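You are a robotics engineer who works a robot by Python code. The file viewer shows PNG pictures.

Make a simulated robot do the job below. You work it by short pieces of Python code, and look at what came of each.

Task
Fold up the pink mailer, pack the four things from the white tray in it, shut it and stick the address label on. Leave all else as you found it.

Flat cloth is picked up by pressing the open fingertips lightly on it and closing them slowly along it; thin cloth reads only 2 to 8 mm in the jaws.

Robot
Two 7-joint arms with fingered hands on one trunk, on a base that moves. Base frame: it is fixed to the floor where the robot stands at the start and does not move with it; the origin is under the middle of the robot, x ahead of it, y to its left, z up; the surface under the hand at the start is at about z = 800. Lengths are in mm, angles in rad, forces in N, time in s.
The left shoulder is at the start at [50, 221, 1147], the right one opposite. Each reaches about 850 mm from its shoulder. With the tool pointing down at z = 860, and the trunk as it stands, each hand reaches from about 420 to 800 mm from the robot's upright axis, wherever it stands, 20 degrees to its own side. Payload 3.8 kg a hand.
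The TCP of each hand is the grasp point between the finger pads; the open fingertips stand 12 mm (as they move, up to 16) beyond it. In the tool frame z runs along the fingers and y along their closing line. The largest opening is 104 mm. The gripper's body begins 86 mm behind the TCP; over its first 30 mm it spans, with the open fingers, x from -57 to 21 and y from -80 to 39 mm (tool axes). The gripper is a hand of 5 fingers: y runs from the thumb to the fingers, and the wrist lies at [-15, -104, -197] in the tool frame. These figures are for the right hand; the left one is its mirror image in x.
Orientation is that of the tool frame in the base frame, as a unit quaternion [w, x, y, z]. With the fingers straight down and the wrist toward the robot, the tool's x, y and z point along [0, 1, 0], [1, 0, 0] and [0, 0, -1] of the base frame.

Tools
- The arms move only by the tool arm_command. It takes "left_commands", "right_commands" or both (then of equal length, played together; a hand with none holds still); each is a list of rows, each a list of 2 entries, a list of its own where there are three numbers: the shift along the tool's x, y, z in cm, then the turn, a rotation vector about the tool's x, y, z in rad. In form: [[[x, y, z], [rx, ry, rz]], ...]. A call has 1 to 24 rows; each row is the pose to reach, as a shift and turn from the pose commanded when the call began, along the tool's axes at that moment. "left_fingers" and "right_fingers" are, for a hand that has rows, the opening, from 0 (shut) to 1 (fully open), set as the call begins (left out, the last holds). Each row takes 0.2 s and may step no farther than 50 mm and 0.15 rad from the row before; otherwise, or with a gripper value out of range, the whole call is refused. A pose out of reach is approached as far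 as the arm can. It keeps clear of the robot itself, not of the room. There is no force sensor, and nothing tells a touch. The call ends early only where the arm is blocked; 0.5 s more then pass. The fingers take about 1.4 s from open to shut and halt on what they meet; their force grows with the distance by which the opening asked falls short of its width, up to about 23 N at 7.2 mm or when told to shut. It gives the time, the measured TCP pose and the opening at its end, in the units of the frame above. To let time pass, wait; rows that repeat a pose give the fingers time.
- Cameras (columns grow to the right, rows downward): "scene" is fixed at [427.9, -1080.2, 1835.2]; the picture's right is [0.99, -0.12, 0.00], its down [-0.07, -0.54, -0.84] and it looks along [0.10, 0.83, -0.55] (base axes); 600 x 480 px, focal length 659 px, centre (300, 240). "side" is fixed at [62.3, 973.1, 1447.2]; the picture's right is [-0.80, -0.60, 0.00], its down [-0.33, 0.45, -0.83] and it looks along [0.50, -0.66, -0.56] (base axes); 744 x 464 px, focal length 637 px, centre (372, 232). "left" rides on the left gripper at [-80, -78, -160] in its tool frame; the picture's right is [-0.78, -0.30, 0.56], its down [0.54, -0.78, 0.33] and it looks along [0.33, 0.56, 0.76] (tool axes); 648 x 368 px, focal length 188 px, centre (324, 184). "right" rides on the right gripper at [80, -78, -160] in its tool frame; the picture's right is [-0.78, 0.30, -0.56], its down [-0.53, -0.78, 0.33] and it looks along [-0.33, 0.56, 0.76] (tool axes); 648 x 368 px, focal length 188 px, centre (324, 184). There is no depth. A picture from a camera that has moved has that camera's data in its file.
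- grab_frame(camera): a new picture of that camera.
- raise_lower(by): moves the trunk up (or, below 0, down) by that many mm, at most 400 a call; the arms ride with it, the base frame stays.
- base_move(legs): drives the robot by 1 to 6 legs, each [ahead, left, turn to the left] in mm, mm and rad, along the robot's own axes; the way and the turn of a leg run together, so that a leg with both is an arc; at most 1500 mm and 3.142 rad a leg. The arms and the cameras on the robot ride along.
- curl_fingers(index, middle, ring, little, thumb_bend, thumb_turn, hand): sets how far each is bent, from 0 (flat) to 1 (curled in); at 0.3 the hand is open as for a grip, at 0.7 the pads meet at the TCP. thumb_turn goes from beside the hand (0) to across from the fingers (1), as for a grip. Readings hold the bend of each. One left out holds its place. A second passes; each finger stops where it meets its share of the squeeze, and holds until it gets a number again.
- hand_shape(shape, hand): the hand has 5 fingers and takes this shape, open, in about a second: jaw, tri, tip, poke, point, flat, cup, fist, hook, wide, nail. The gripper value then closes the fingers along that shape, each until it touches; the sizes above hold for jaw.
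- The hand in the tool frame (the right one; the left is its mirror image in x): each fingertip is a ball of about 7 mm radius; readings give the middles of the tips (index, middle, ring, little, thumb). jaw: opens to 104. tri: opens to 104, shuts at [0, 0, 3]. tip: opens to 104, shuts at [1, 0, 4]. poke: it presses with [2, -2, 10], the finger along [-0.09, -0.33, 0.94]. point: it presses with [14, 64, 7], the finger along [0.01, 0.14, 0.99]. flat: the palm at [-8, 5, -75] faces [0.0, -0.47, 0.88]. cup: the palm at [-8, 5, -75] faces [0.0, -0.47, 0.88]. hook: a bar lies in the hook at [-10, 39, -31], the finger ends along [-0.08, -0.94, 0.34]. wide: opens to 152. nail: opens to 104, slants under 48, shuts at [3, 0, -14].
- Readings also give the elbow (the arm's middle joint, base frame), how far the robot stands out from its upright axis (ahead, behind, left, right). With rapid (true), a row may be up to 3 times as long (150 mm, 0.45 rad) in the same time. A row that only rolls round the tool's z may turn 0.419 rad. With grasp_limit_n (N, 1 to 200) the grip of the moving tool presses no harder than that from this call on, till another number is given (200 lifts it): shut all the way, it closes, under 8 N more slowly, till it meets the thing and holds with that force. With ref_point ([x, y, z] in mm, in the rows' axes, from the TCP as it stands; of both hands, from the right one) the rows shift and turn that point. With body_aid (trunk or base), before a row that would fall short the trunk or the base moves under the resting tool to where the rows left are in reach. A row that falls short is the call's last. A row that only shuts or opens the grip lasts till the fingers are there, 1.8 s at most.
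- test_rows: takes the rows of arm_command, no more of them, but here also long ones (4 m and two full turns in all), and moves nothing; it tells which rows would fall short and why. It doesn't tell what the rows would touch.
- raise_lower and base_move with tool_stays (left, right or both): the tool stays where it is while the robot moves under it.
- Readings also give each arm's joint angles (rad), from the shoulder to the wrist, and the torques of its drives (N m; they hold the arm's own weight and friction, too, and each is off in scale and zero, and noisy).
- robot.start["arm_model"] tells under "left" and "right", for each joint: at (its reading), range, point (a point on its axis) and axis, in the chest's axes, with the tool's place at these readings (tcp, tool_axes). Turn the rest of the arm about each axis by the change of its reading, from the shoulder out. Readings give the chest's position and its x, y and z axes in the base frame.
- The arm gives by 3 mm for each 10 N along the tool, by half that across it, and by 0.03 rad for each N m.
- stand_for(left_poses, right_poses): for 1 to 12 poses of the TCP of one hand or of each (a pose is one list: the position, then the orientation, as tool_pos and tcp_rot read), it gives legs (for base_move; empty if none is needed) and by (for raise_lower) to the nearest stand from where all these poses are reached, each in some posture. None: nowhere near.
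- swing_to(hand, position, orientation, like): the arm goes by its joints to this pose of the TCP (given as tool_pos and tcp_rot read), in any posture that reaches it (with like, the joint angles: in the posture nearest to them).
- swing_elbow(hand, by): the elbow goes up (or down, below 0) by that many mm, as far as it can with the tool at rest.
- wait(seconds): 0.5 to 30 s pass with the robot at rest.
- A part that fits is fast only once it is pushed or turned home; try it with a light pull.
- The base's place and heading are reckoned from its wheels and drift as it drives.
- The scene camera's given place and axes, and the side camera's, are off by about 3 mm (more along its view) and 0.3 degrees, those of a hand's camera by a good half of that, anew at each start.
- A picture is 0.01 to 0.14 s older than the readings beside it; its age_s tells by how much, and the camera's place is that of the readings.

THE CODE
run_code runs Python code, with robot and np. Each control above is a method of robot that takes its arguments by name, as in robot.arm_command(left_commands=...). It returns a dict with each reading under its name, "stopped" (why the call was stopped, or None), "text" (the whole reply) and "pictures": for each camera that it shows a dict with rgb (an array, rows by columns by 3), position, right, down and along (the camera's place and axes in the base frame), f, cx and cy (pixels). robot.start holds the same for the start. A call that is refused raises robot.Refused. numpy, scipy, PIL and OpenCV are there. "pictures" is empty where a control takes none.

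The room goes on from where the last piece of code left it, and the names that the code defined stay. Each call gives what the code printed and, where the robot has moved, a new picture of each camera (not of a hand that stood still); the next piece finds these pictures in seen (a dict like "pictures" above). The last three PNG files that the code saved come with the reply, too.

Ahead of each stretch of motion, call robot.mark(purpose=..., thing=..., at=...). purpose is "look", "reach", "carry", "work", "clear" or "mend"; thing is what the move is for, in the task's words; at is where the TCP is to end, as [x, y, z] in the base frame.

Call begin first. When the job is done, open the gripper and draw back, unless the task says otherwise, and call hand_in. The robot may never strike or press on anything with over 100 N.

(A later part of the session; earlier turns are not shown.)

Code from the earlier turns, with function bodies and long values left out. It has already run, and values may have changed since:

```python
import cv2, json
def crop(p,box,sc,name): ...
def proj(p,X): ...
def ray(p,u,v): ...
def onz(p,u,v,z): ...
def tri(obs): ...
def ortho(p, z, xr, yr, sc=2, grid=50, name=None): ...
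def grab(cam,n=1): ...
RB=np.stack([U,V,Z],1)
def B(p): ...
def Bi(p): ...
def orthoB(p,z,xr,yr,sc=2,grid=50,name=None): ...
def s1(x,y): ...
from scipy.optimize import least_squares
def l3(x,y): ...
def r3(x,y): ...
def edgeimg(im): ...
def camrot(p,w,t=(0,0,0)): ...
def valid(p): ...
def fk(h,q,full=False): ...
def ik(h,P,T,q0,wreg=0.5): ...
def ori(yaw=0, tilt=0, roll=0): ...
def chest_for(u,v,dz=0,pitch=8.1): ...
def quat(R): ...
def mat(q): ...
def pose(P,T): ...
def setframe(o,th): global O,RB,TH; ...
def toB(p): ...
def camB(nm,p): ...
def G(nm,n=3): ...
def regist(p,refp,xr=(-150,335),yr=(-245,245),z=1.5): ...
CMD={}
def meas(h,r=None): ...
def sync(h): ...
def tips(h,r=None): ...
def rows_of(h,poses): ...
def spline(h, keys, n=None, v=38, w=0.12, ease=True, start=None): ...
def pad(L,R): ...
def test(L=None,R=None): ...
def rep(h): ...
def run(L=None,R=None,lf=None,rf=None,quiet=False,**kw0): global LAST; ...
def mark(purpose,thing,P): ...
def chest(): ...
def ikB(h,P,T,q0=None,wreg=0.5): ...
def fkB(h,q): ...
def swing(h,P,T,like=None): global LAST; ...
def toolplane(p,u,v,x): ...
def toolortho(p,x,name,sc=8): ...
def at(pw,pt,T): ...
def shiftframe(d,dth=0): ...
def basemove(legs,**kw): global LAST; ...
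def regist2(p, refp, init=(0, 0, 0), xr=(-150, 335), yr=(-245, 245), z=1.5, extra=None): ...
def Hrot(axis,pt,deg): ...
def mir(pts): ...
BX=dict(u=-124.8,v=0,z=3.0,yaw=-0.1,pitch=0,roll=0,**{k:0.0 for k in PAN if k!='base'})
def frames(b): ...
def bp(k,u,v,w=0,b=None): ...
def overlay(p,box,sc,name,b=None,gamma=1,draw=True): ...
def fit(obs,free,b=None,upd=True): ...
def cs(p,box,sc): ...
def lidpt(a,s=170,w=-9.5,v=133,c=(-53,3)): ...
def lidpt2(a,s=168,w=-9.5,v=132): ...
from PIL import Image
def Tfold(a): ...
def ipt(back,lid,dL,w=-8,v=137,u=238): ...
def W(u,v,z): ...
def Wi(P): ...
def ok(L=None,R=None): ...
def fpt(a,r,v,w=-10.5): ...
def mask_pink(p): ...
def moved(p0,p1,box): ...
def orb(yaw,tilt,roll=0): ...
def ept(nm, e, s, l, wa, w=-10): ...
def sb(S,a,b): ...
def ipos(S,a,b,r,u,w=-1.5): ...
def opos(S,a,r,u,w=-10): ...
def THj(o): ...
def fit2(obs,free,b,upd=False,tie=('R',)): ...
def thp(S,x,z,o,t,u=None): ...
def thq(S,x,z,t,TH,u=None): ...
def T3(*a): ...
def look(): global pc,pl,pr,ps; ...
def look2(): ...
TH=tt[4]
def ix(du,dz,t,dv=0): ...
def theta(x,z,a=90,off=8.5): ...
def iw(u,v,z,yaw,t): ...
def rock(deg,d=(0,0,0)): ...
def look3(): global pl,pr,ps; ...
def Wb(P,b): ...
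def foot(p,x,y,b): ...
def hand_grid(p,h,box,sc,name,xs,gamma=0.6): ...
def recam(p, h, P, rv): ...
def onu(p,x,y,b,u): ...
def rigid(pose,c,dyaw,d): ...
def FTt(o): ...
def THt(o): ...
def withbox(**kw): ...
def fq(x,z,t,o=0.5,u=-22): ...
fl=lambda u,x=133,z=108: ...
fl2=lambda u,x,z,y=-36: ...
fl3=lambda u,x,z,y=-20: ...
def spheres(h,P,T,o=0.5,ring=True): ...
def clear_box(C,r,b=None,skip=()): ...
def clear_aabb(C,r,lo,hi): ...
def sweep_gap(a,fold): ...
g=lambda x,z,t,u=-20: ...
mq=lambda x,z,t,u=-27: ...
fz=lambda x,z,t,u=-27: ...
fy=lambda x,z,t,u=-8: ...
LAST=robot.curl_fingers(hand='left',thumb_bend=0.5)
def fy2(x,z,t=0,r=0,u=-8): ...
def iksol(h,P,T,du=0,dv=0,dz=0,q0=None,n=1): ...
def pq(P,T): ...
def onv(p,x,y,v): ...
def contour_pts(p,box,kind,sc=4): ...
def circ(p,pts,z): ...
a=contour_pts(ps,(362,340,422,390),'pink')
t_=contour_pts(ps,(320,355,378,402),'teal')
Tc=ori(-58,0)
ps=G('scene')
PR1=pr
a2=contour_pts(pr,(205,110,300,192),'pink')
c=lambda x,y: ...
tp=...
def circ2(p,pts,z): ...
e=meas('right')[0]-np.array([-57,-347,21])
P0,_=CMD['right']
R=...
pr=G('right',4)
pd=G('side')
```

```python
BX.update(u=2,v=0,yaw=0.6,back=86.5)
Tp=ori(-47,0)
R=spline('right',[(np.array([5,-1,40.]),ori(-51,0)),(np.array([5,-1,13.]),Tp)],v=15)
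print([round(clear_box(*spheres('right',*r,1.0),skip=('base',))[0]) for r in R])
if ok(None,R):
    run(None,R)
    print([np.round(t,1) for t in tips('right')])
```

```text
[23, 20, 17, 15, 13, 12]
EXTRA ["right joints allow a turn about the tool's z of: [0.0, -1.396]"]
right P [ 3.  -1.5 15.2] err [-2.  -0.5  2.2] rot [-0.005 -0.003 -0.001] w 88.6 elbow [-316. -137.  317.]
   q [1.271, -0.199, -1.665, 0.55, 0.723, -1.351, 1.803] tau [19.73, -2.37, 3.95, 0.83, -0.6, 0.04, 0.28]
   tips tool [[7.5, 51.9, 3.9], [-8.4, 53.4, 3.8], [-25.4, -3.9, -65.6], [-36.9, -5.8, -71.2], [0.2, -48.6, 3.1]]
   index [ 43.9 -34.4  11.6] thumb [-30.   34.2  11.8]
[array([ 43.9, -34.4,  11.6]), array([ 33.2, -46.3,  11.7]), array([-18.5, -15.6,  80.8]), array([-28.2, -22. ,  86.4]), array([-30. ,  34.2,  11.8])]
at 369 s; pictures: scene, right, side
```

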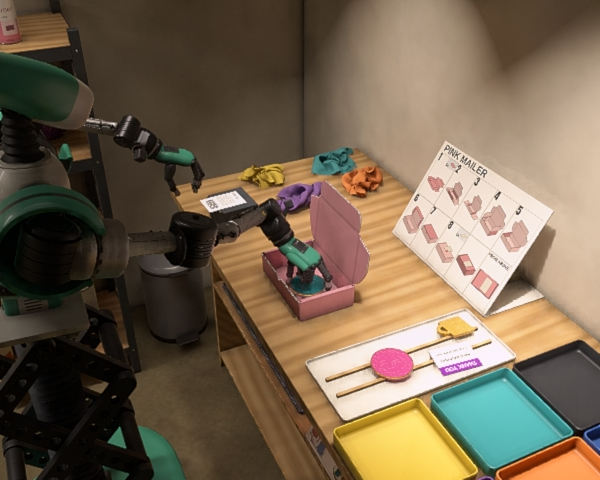

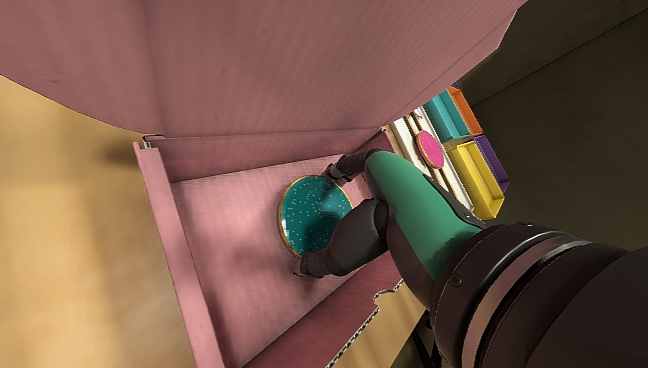

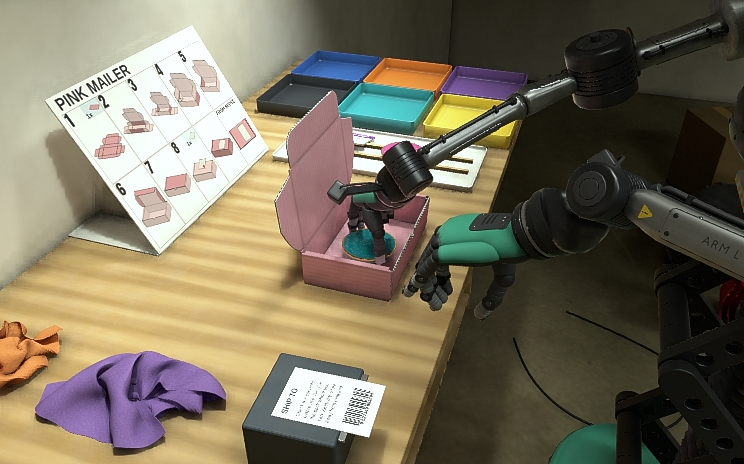

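```python
P0,T0=CMD['right']; Tc=ori(-54,0)
mark('reach','pink coaster',(47.5,-347,21))
R=[CMD['right']]*2+spline('right',[(P0+[0,0,45],T0),(np.array([0,-25,95.]),T0),(np.array([-5,-160,100.]),ori(-50,0)),(np.array([25,-305,88.]),Tc),(np.array([49.5,-346,50.]),Tc)],v=36)
print([round(clear_box(*spheres('right',*r,1.0),skip=('base',))[0]) for r in R])
if ok(None,R): run(None,R,rf=1.0)
pr=G('right',6);PR2=pr
a2=contour_pts(pr,(230,130,370,300),'pink')
overlay(pr,(60,0,420,320),3.3,'a.png',draw=False,gamma=0.9)
X=np.array([onz(pr,x,y,23)[:2] for x,y in a2[::3]])
r=least_squares(lambda a:np.linalg.norm(X-a,axis=1)-43.7,[47,-347],loss='cauchy',f_scale=0.5);print(r.x,np.percentile(np.abs(r.fun),[50,75]))
```

```text
[12, 12, 13, 16, 22, 23, 23, 35, 25, 36, 51, 57, 67, 66, 64, 64]
EXTRA ["right joints allow a turn about the tool's z of: [0.524, -1.047]"]
right P [  46.8 -345.9   51.4] err [-2.7  0.1  1.4] rot [ 0.002 -0.002 -0.001] w 102.2 elbow [-328. -359.  343.]
   q [1.344, 0.586, -1.588, 0.946, 0.796, -1.187, 1.553] tau [20.21, 2.5, 7.21, 0.61, -0.61, 0.11, 0.24]
   tips tool [[9.2, 59.4, 3.0], [-8.6, 59.0, 4.0], [-24.3, -6.5, -54.7], [-35.9, -7.6, -61.8], [0.2, -60.5, 2.0]]
   index [  89.1 -388.5   48.4] thumb [  11.4 -296.8   49.5]
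[  45.75099105 -347.80820776] [1.29285035 8.4062045 ]
at 374 s; pictures: scene, right, side, a.png
```

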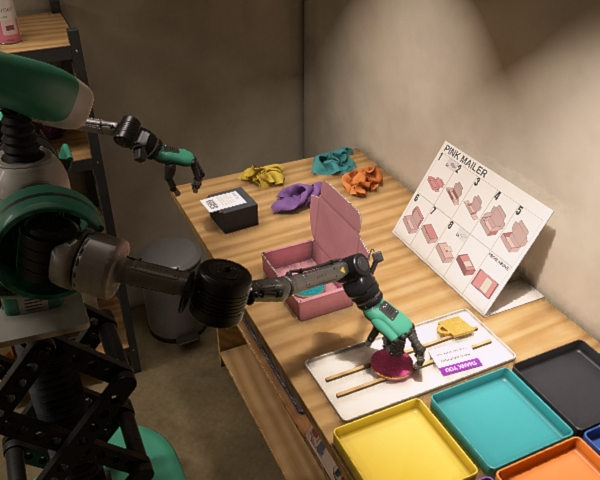

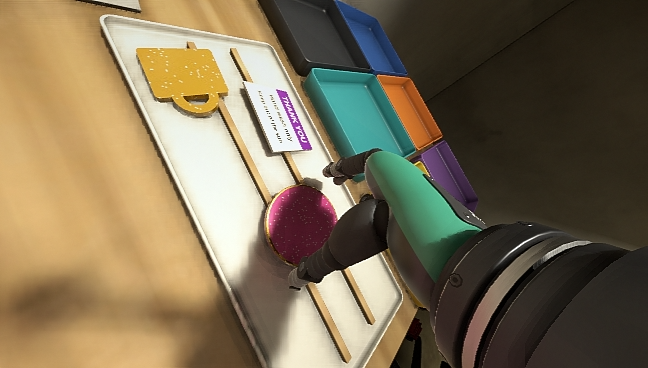

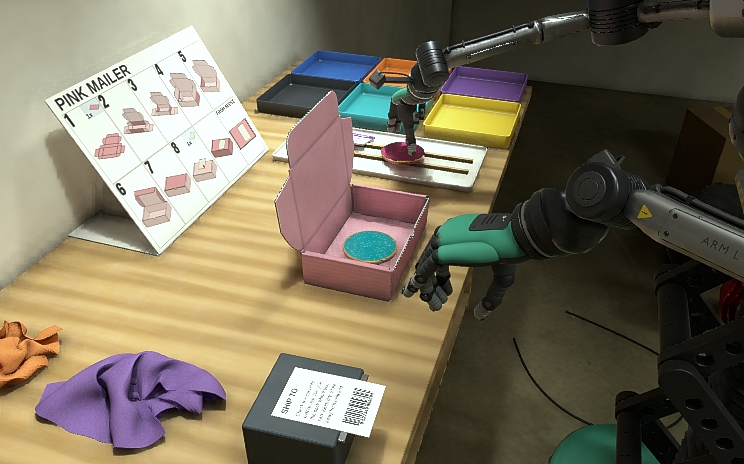

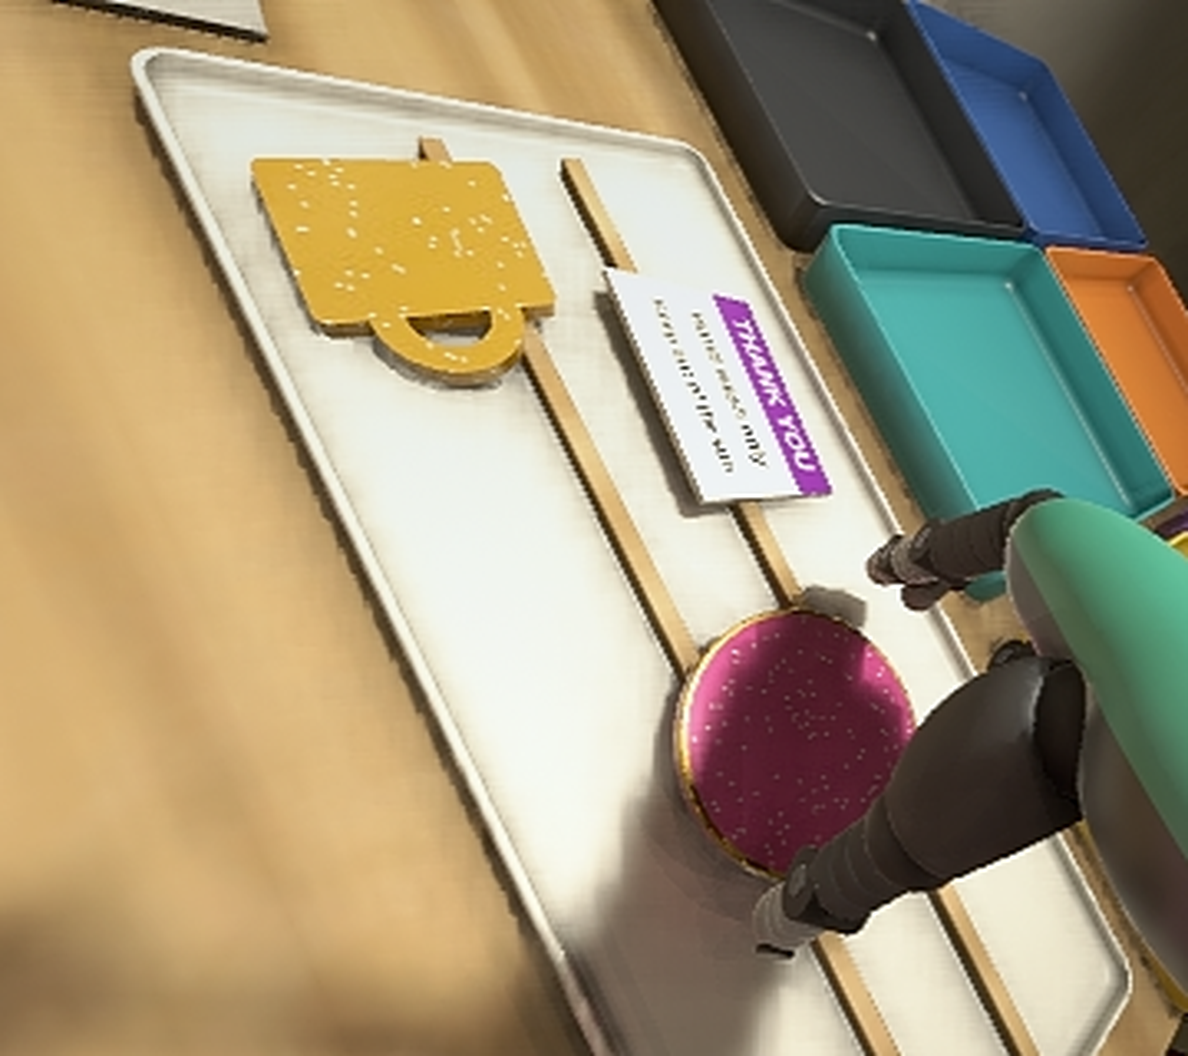

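```python
R=spline('right',[(np.array([48.5,-346.5,20.]),Tc)],v=14)
run(None,R,quiet=True)
e=meas('right')[0]-np.array([46.5,-347.5,21]); print(e)
if np.abs(e).max()<3:
    run(None,[CMD['right']]*3,rf=0.75)
    PR3=G('right',4); overlay(PR3,(100,0,420,320),3.3,'a.png',draw=False)
    if 85<LAST['right_gripper_width']<94:
        P0,_=CMD['right']
        R=spline('right',[(P0+[-3,2,40],Tc),(np.array([22,-285,95.]),Tc),(np.array([0,-140,100.]),ori(-50,0)),(np.array([3,-25,96.]),Tp),(np.array([5,-1,62.]),Tp)],v=36)
        print([round(clear_box(*spheres('right',*r,0.87))[0]) for r in R])
        mark('carry','pink coaster',(4,0,20))
        if ok(None,R): run(None,R)
        pr=G('right',4);overlay(pr,(150,60,450,368),3.3,'b.png',draw=False,gamma=0.8)
```

```text
EXTRA ["right joints allow a turn about the tool's z of: [0.349, -0.873]"]
[-1.07949094  1.01756607  1.6       ]
EXTRA ["right joints allow a turn about the tool's z of: [0.349, -0.873]"]
right P [  45.2 -346.8   22.6] err [-3.3 -0.3  2.6] rot [ 0.002 -0.002 -0.001] w 93.6 elbow [-328. -346.  330.]
   q [1.293, 0.541, -1.588, 0.864, 0.775, -1.127, 1.564] tau [20.27, 1.94, 6.9, 0.61, -0.49, 0.1, 0.17]
   tips tool [[9.5, 52.5, 5.8], [-9.3, 50.6, 4.5], [-24.8, -6.7, -63.9], [-35.8, -7.6, -68.0], [0.3, -51.4, 4.2]]
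   index [  83.7 -383.7   16.8] thumb [  15.3 -305.    18.4]
[61, 70, 68, 65, 49, 43, 36, 25, 33, 23, 25, 23, 20, 19]
EXTRA ["right joints allow a turn about the tool's z of: [0.175, -2.269]"]
right P [ 1.8 -0.1 63.9] err [-3.2  0.9  1.9] rot [-0.004 -0.001  0.001] w 92.7 elbow [-305. -165.  338.]
   q [1.346, -0.105, -1.618, 0.75, 0.735, -1.475, 1.81] tau [20.95, -1.63, 6.06, 1.02, -0.59, -0.06, 0.19]
   tips tool [[9.3, 51.1, 5.1], [-8.7, 51.3, 5.9], [-25.0, -5.5, -65.4], [-36.6, -5.0, -70.8], [0.3, -51.4, 4.2]]
   index [ 43.5 -31.1  59. ] thumb [-33.1  37.7  59.5]
at 380 s; pictures: scene, right, side, a.png, b.png
```

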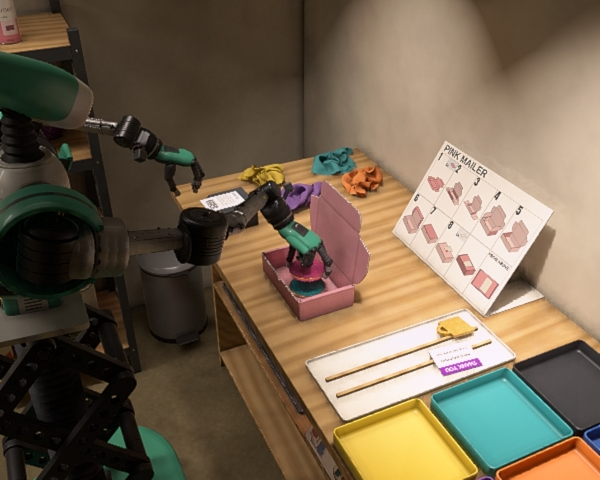

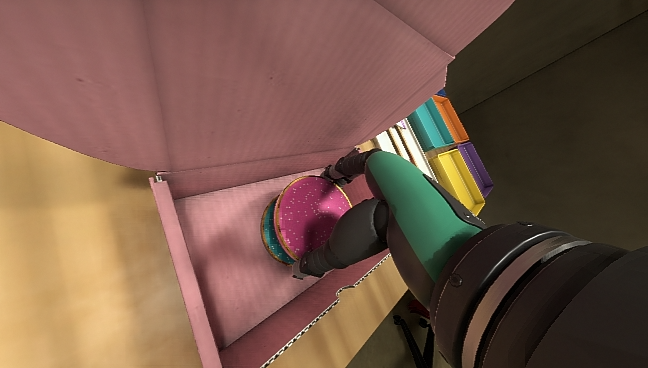

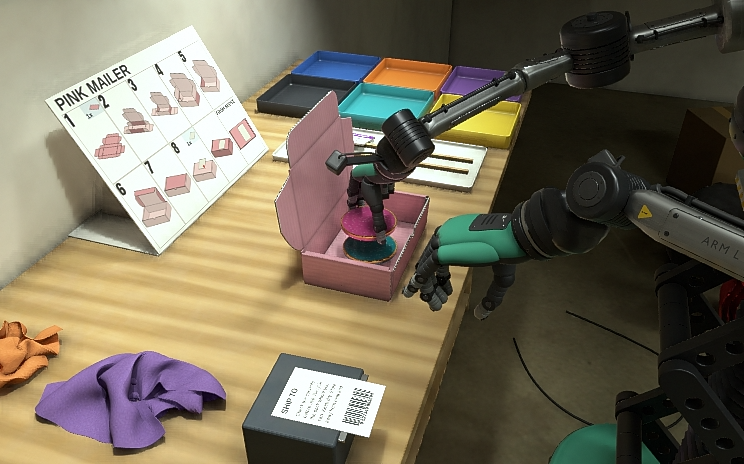

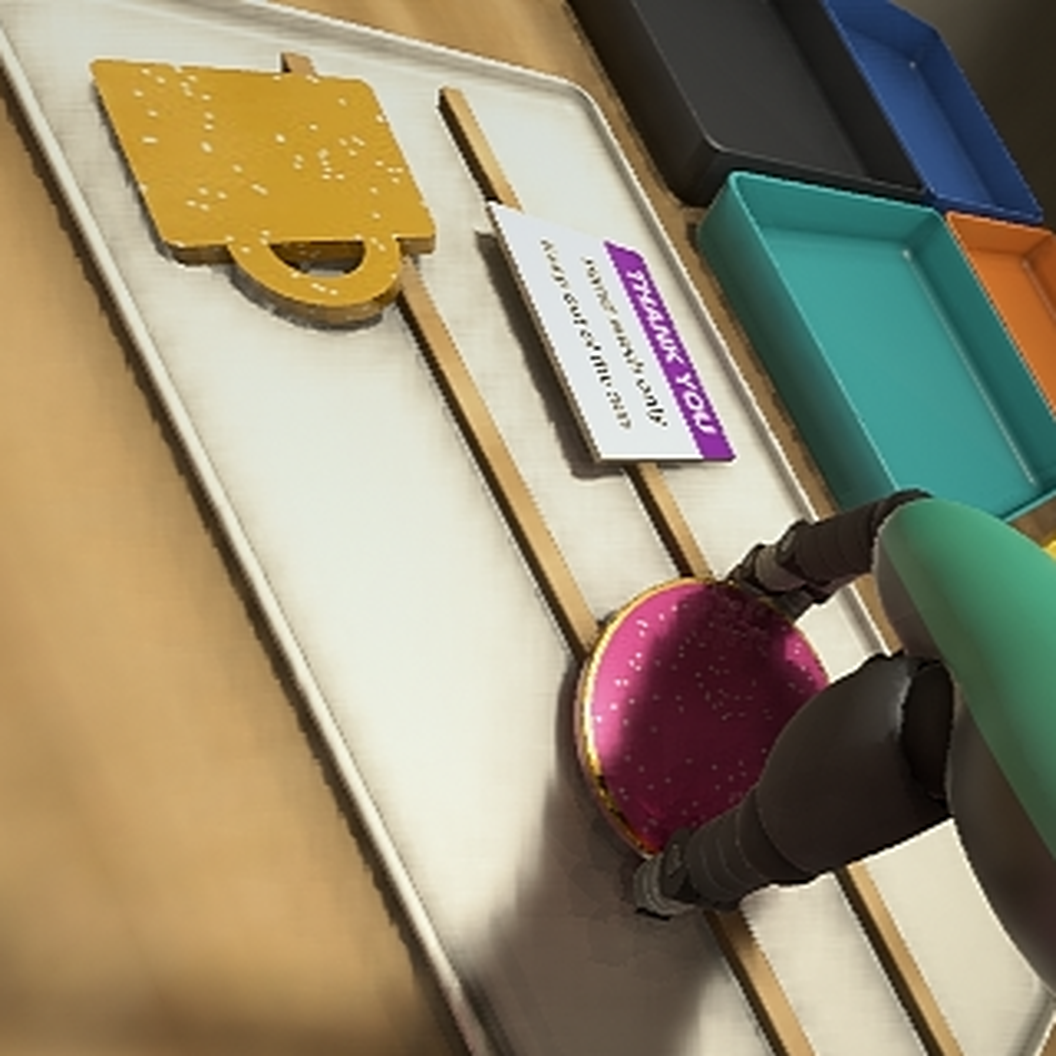

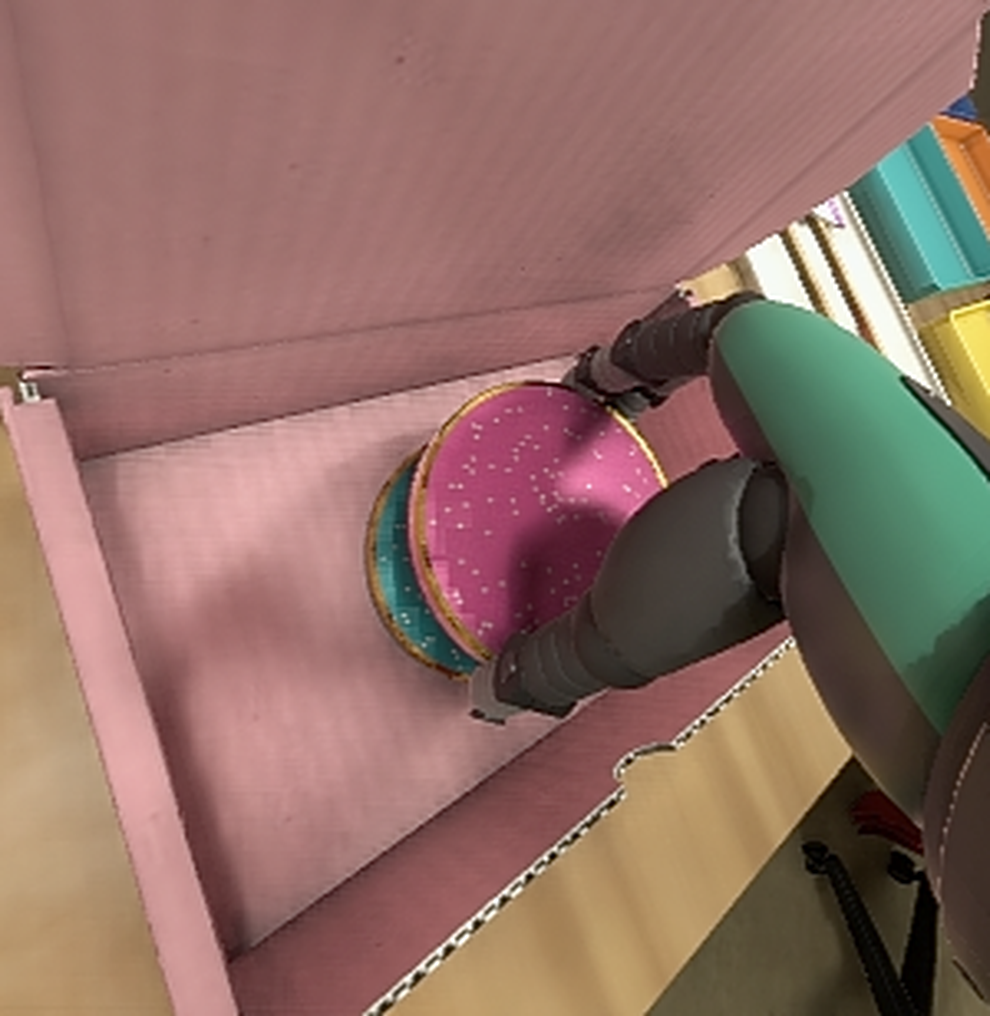

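```python
ps=G('scene',8)
overlay(ps,(420,305,495,385),13,'a.png',draw=False)
c2_=lambda x,y:(PR2,60+x/3.3,y/3.3); c3_=lambda x,y:(PR3,100+x/3.3,y/3.3); cS=lambda x,y:(ps,300+x/5.5,295+y/5.5); c1_=lambda x,y:(PR1,60+x/5.5,y/5.5)
pts={'mug FL':[c2_(252,160),c3_(92,63),cS(872,117)],'mug FR':[c2_(492,163),c3_(368,82),cS(962,197)],'mug NR':[c2_(553,300),c3_(434,238),cS(853,228),c1_(608,120)],'mug NL':[c2_(318,325),c3_(168,246),cS(760,150),c1_(170,107)],
'card FL':[c2_(605,268),c3_(488,202),c1_(705,87)],'card FR':[c2_(746,300),c3_(640,252),cS(1003,388),c1_(983,187)],'card NR':[c2_(831,492),c3_(734,457),cS(790,445),c1_(1144,497)],'card NL':[c2_(703,502),c3_(598,459),cS(706,305),c1_(885,457)],
'rail1 end':[c2_(429,140),c3_(295,55),cS(972,178)],'rail2 end':[c2_(571,160),c3_(450,90),cS(1048,248)]}
TP={}
for k,o in pts.items():
    X,r=tri(o);TP[k]=X;print(k,np.round(X,1),[list(map(float,x)) for x in r])
for a_,b2 in [('mug FL','mug FR'),('mug NL','mug NR'),('mug FL','mug NL'),('mug FR','mug NR'),('card FL','card FR'),('card NL','card NR'),('card FL','card NL'),('card FR','card NR')]: print(a_,b2,round(np.linalg.norm(TP[a_]-TP[b2]),1))
```

```text
mug FL [ 282.3 -269.1   11.5] [[-0.5, -1.5], [-0.8, -1.0], [-0.4, 0.6]]
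mug FR [ 280.7 -335.3   21.5] [[0.6, 0.0], [-0.3, 1.0], [0.2, -0.4]]
mug NR [ 225.1 -333.1   20.6] [[-0.1, -0.7], [-0.3, -1.1], [-0.4, 0.4], [0.2, 0.3]]
mug NL [ 224.7 -266.8   11.5] [[-0.2, -1.8], [-0.7, -0.4], [-0.6, 0.5], [-0.1, -0.3]]
card FL [ 236.8 -356.2   23. ] [[-0.4, -0.3], [0.4, 0.7], [0.0, -0.3]]
card FR [ 235.  -425.6    9. ] [[-0.4, -0.4], [-0.3, 0.1], [0.1, -0.5], [1.1, 1.2]]
card NR [ 135.7 -418.3   10.1] [[-0.2, -1.0], [0.1, 0.1], [-0.5, 0.2], [0.1, 0.1]]
card NL [ 139.9 -349.1   23.4] [[-0.7, -1.4], [0.4, -0.2], [-0.9, 0.5], [0.1, -0.6]]
rail1 end [ 297.2 -321.1   13.5] [[0.0, -0.7], [-0.1, 0.4], [-0.1, 0.0]]
rail2 end [ 298.  -371.1   13.4] [[-0.3, -0.7], [0.1, -0.1], [-0.2, 0.3]]
mug FL mug FR 67.0
mug NL mug NR 66.9
mug FL mug NL 57.7
mug FR mug NR 55.6
card FL card FR 70.9
card NL card NR 70.6
card FL card NL 97.2
card FR card NR 99.6
at 380 s; pictures: a.png
```

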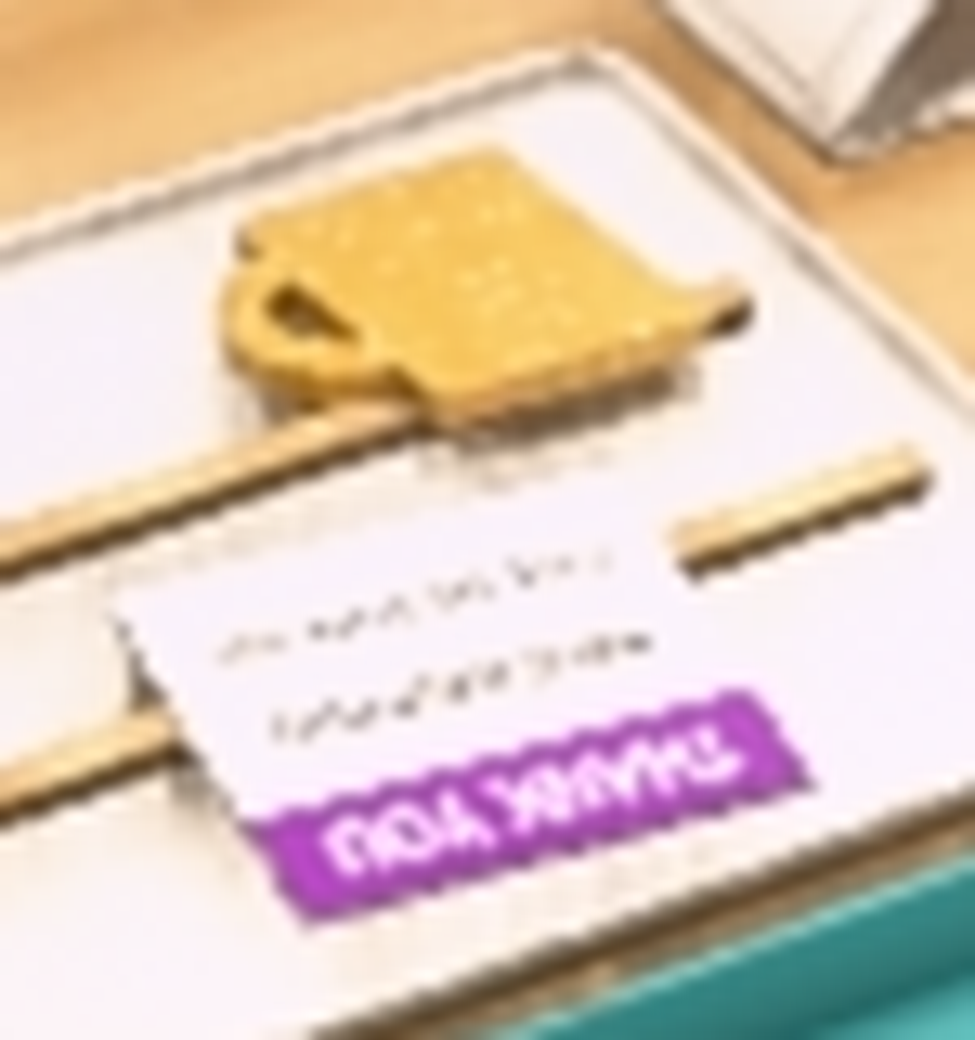

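```python
for du in (150,170,190):
    print(du,[(round(e),round(m,2)) for q,e,m in [iksol('right',(243,-298,16),ori(-2,0,r),du) for r in (-8,8)]+[iksol('right',(187,-392,16),ori(-4,0,11),du),iksol('right',(8,0,30),ori(-70,0),du)]])
print(ori(0,0,8))
R=spline('right',[(np.array([6.5,-1.5,20.]),Tp)],v=13)
run(None,R); print([np.round(t,1) for t in tips('right')])
P0,T0=CMD['right']; Tm=ori(-2,0,-8)
mark('reach','mug-shaped coaster',(243,-298,16))
R=[CMD['right']]*2+spline('right',[(P0+[0,0,45],T0),(np.array([0,-25,100.]),T0),(np.array([-5,-170,105.]),ori(-32,0,-2)),(np.array([20,-280,95.]),ori(-10,0,-6)),(np.array([70,-300,80.]),Tm)],v=36)
print([round(clear_box(*spheres('right',*r,1.0),skip=('base',))[0]) for r in R])
if ok(None,R): run(None,R,rf=1.0)
```

```text
150 [(0, np.float64(0.6)), (0, np.float64(0.48)), (0, np.float64(0.8)), (0, np.float64(0.09))]
170 [(0, np.float64(0.82)), (0, np.float64(0.74)), (0, np.float64(0.95)), (0, np.float64(0.06))]
190 [(0, np.float64(0.86)), (0, np.float64(0.92)), (0, np.float64(1.08)), (0, np.float64(0.03))]
[[ 0.          1.          0.        ]
 [ 0.99026807  0.          0.1391731 ]
 [ 0.1391731   0.         -0.99026807]]
EXTRA ["right joints allow a turn about the tool's z of: [0.0, -1.396]"]
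right P [ 6.  -1.  22.7] err [-0.5  0.5  2.7] rot [-0.004 -0.001  0.001] w 92.5 elbow [-320. -135.  320.]
   q [1.272, -0.199, -1.63, 0.548, 0.698, -1.361, 1.782] tau [20.1, -2.2, 4.23, 1.12, -0.66, -0.01, 0.27]
   tips tool [[8.3, 49.4, 5.1], [-8.1, 50.2, 5.1], [-25.0, -5.5, -65.4], [-36.6, -5.0, -70.8], [0.3, -51.4, 4.2]]
   index [ 45.8 -31.4  17.8] thumb [-28.9  36.8  18.3]
[array([ 45.8, -31.4,  17.8]), array([ 34.3, -43.2,  17.8]), array([-16.1, -13.8,  88.1]), array([-24.2, -22. ,  93.6]), array([-28.9,  36.8,  18.3])]
[11, 11, 12, 15, 23, 23, 24, 26, 33, 58, 79, 98, 107, 99, 88]
EXTRA ["right joints allow a turn about the tool's z of: [1.222, -0.873]"]
right P [  68.5 -300.7   84.1] err [-1.5 -0.7  4.1] rot [-0.002 -0.002  0.   ] w 103.0 elbow [-337. -381.  366.]
   q [1.424, 0.674, -1.646, 1.066, 1.009, -0.817, 0.656] tau [19.81, 1.07, 9.38, 0.35, -0.33, 0.62, 0.22]
   tips tool [[7.6, 55.2, 4.1], [-8.6, 59.0, 4.3], [-25.0, -7.2, -54.9], [-36.7, -8.2, -61.2], [-0.5, -57.7, 1.9]]
   index [ 123.9 -295.6   79.1] thumb [  10.8 -299.4   82.2]
at 387 s; pictures: scene, right, side
```

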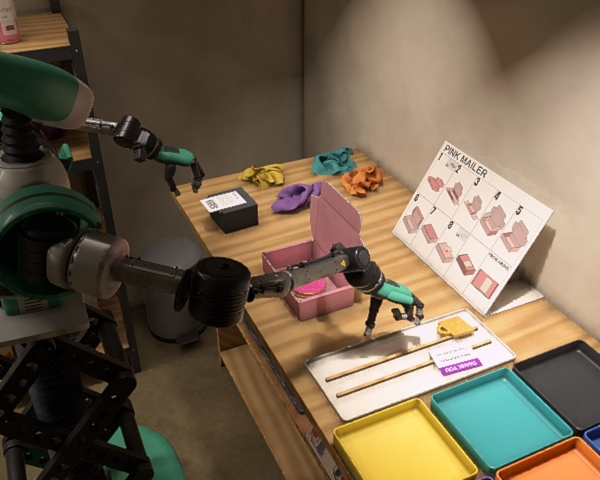

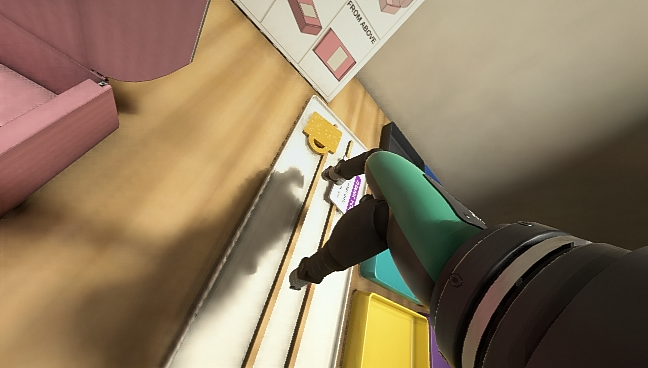

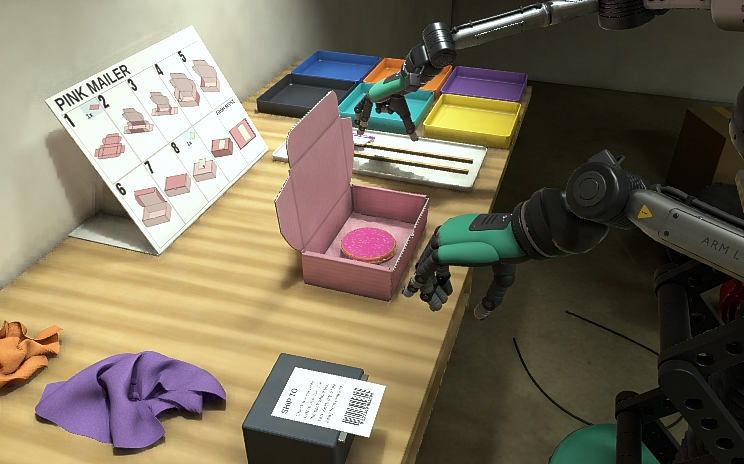

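```python
print(np.degrees(LAST['robot x, y, heading'][2]-TH))
basemove([[160,0,0]])
pr=G('right',6);PR4=pr
overlay(pr,(190,130,400,368),4.5,'a.png',draw=False)
```

```text
[  -4.87014126 3272.44844689 -119.46170028]
Traceback (most recent call last):
  File "code248", line 2, in <module>
    basemove([[160,0,0]])
    ~~~~~~~~^^^^^^^^^^^^^
  File "code25", line 14, in basemove
    print('stopped',LAST['stopped'],'base',np.round(o1[:2],1),round(np.degrees(b1[2]-TH),2)); rep('left');rep('right')
                                                              ~~~~~^^^^^^^^^^^^^^^^^^^^^^^^
TypeError: type numpy.ndarray doesn't define __round__ method
at 389 s; pictures: scene, right, left, side
```

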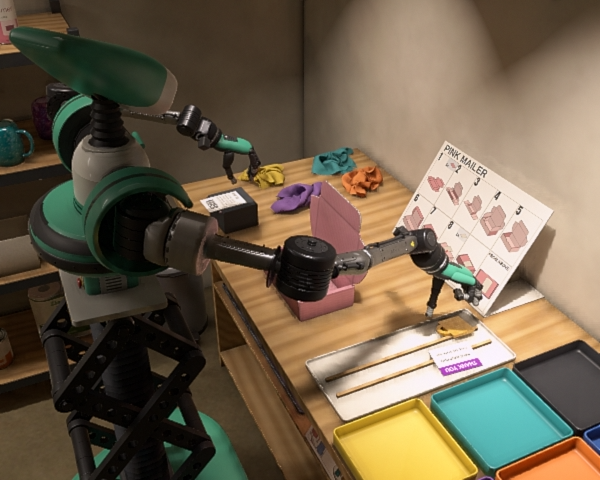

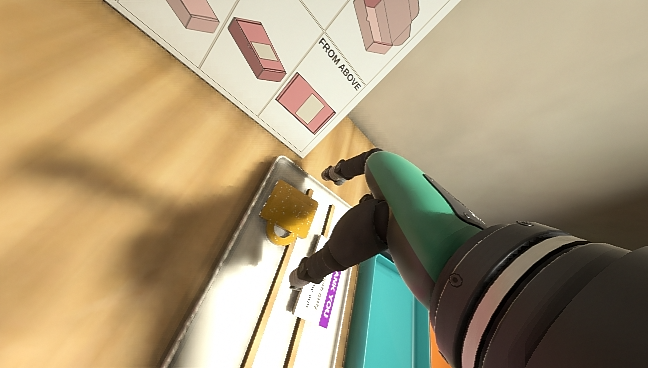

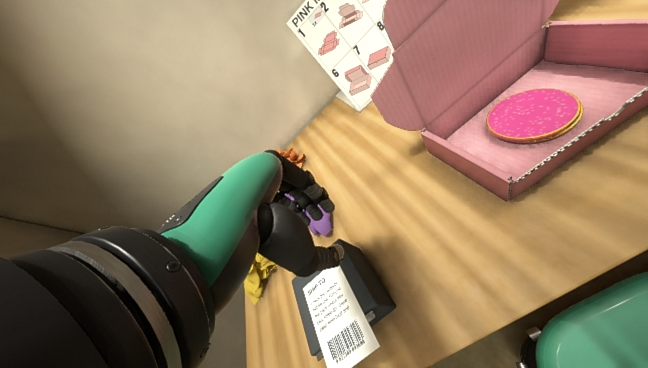

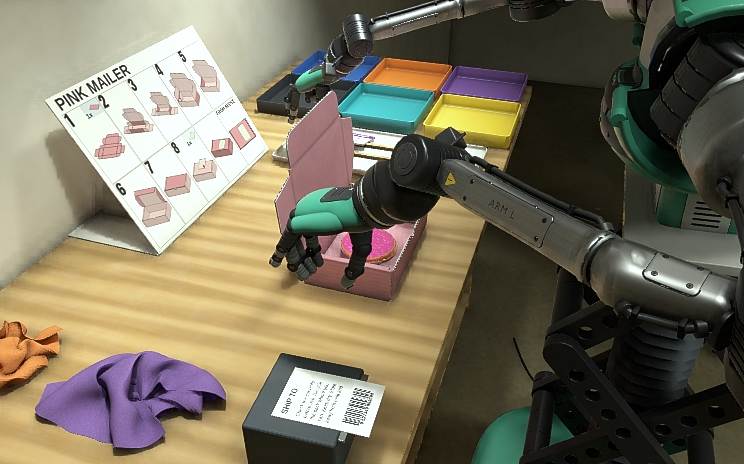

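```python
TH=float(np.arctan2(RB[1,0],RB[0,0])); print(np.degrees(LAST['robot x, y, heading'][2]-TH)); rep('left');rep('right')
pr=G('right',6);PR4=pr;PL4=G('left',6)
def drawpts(p,box,sc,pts,name,gamma=1):
    rgb=(255*(p['rgb']/255.)**gamma).astype(np.uint8)
    im=np.array(Image.fromarray(rgb).crop(box).resize((int((box[2]-box[0])*sc),int((box[3]-box[1])*sc)),Image.LANCZOS))
    for X in pts:
        uv=((proj(p,np.array(X,float))-box[:2])*sc).round().astype(int); cv2.circle(im,tuple(map(int,uv)),4,(255,0,0),1,cv2.LINE_AA)
    Image.fromarray(im).save(name)
drawpts(pr,(240,160,360,340),6.5,TP.values(),'a.png',0.7)
overlay(PL4,(360,0,648,220),4,'b.png')
```

```text
0.053578987594769235
left P [-45.1 293.1 190.2] err [1.1 4.6 0.2] rot [-0.004  0.004  0.   ] w 32.0 elbow [-452.  509.  396.]
   q [1.965, 1.792, -2.086, 2.433, 0.883, -0.805, 0.705] tau [5.68, -3.23, 4.51, 1.27, -0.88, 0.6, 0.19]
   tips tool [[-4.1, 12.9, 3.8], [11.9, 12.5, 2.8], [28.7, 12.7, 1.0], [43.1, 42.0, -12.1], [4.9, -32.8, 2.5]]
   index [-32.7 286.7 188.7] thumb [-75.6 303.5 182.1]
right P [ 228.1 -299.2   83.9] err [0.4 2.9 3.9] rot [-0.004 -0.003 -0.   ] w 103.0 elbow [-172. -384.  366.]
   q [1.424, 0.675, -1.646, 1.072, 1.004, -0.817, 0.665] tau [20.12, 1.93, 8.99, 0.49, -0.36, 0.62, 0.27]
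   tips tool [[7.6, 55.2, 4.1], [-8.6, 59.0, 4.3], [-25.0, -7.2, -54.9], [-36.7, -8.2, -61.2], [-0.5, -57.7, 1.9]]
   index [ 283.5 -294.3   78.9] thumb [ 170.4 -297.8   81.9]
at 389 s; pictures: a.png, b.png
```

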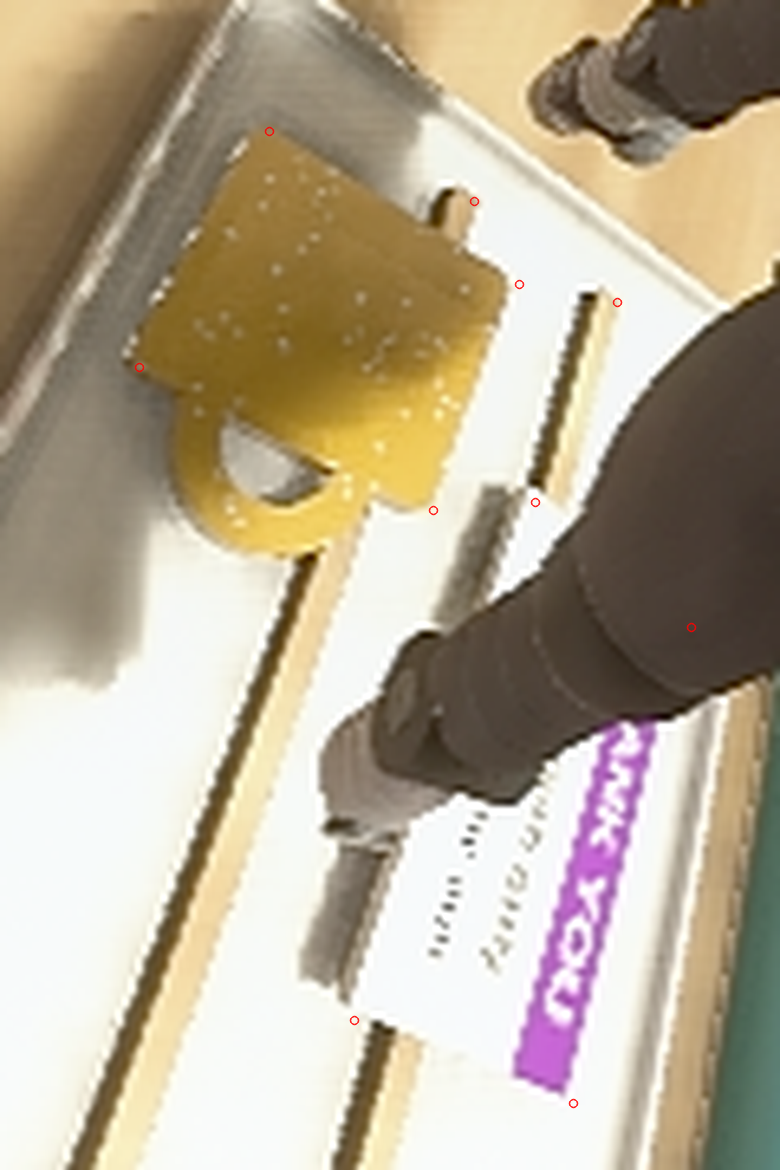

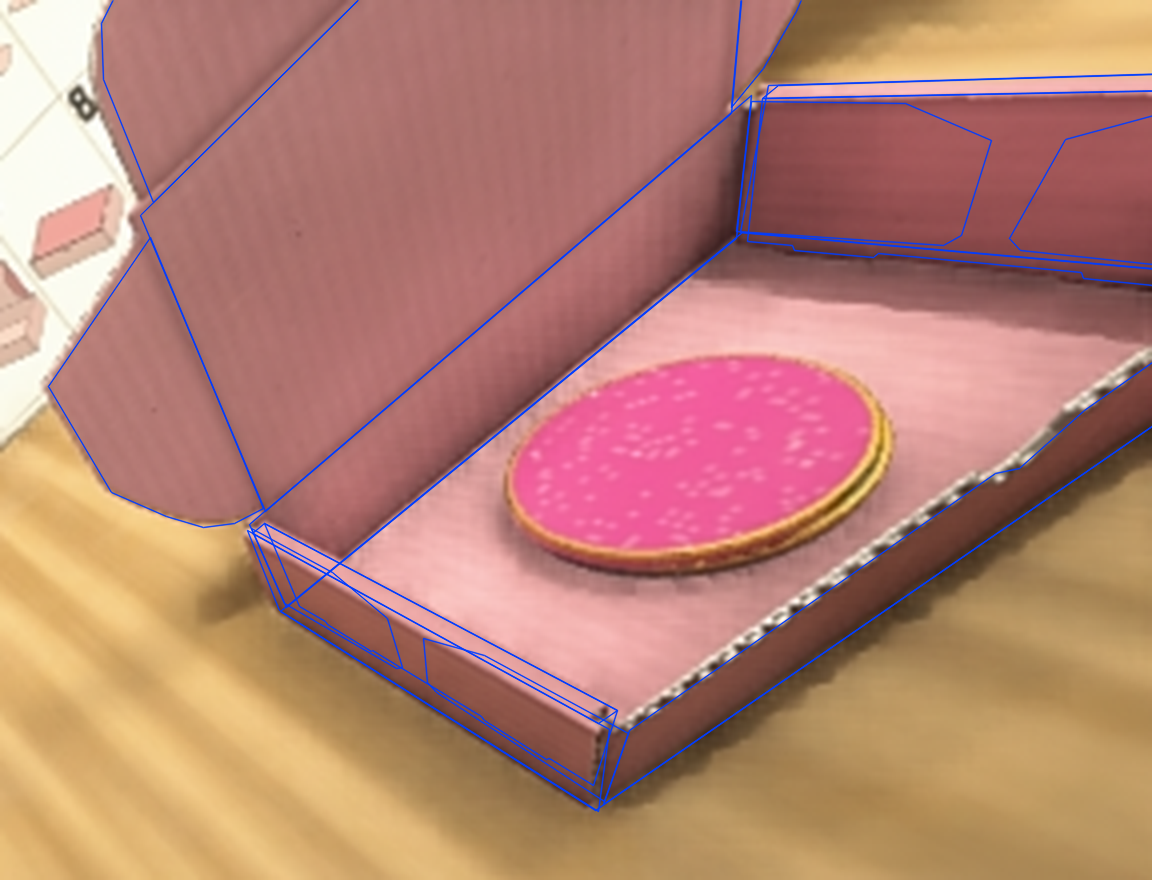

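```python
c=lambda x,y:(240+x/6.5,160+y/6.5)
for k,(x,y,z) in {'mug FL':(258,125,11.5),'mug FR':(512,277,21.3),'mug NR':(427,514,21),'mug NL':(126,362,11.5),'handle':(228,547,16.3),'handle2':(200,528,15.5),'handle3':(265,556,17.3),'rail1':(460,190,13.5),'rail2':(603,292,13.5),'card FL':(520,487,23),'card NL':(352,1000,23.2),'card NR':(563,1094,9.8),'rimfar':(500,140,14),'rimright':(660,1130,14)}.items():
    print(k,np.round(onz(pr,*c(x,y),z),1),np.round(TP.get(k,[0]),1))
```

```text
mug FL [ 281.9 -266.3   11.5] [ 282.3 -269.1   11.5]
mug FR [ 281.3 -332.9   21.3] [ 280.7 -335.3   21.5]
mug NR [ 223.7 -331.8   21. ] [ 225.1 -333.1   20.6]
mug NL [ 224.4 -264.3   11.5] [ 224.7 -266.8   11.5]
handle [ 202.  -295.7   16.3] [0]
handle2 [ 203.  -289.4   15.5] [0]
handle3 [ 203.2 -302.9   17.3] [0]
rail1 [ 297.3 -316.4   13.5] [0]
rail2 [ 297.9 -365.8   13.5] [0]
card FL [ 238.  -351.1   23. ] [ 236.8 -356.2   23. ]
card NL [ 142.4 -347.7   23.2] [ 139.9 -349.1   23.4]
card NR [ 136.7 -415.4    9.8] [ 135.7 -418.3   10.1]
rimfar [ 315.8 -321.6   14. ] [0]
rimright [ 135.6 -441.2   14. ] [0]
at 389 s; pictures: none, as the robot has not moved
```

```python
Tm=ori(0,0,-8); tg=np.array([241.8,-297,17.8])
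e=meas('right')[0]-CMD['right'][0]
R=spline('right',[(tg+[-2,0,38]-e,Tm),(tg+[0,2,14]-e,Tm)],v=20)
run(None,R,rf=0.9)
e=meas('right')[0]-CMD['right'][0]
run(None,spline('right',[(tg-e,Tm)],n=3))
print([np.round(t,1) for t in tips('right')])
pr=G('right',6); drawpts(pr,(240,140,360,320),6.5,[],'a.png',0.7)
```

```text
EXTRA ["right joints allow a turn about the tool's z of: [0.873, -0.175]"]
right P [ 242.1 -294.5   30.7] err [0.7 3.4 2.8] rot [-0.     0.002  0.004] w 96.2 elbow [-166. -349.  339.]
   q [1.328, 0.545, -1.625, 0.834, 1.047, -0.691, 0.541] tau [21.43, 2.42, 7.38, 0.5, -0.26, 0.59, 0.28]
   tips tool [[8.1, 50.2, 6.5], [-8.5, 53.4, 3.6], [-25.0, -7.2, -54.9], [-36.5, -8.7, -61.9], [-0.9, -54.3, 2.8]]
   index [ 292.3 -287.2   23. ] thumb [ 187.8 -295.9   28.2]
EXTRA ["right joints allow a turn about the tool's z of: [0.873, -0.175]"]
right P [ 243.1 -297.8   18.4] err [2.  2.6 3.4] rot [0.001 0.001 0.004] w 95.9 elbow [-164. -342.  332.]
   q [1.304, 0.522, -1.62, 0.784, 1.054, -0.661, 0.518] tau [20.74, 1.78, 7.18, 0.11, -0.17, 0.6, 0.22]
   tips tool [[8.1, 50.1, 5.0], [-8.5, 53.4, 3.6], [-25.0, -7.2, -54.9], [-36.5, -8.7, -61.9], [-0.9, -54.3, 2.8]]
   index [ 293.2 -290.3   12.3] thumb [ 188.8 -299.3   15.8]
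[array([ 293.2, -290.3,   12.3]), array([ 296.5, -306.5,   16. ]), array([ 236. , -315. ,   76.2]), array([ 234.6, -325.4,   84.8]), array([ 188.8, -299.3,   15.8])]
at 391 s; pictures: scene, right, side, a.png
```

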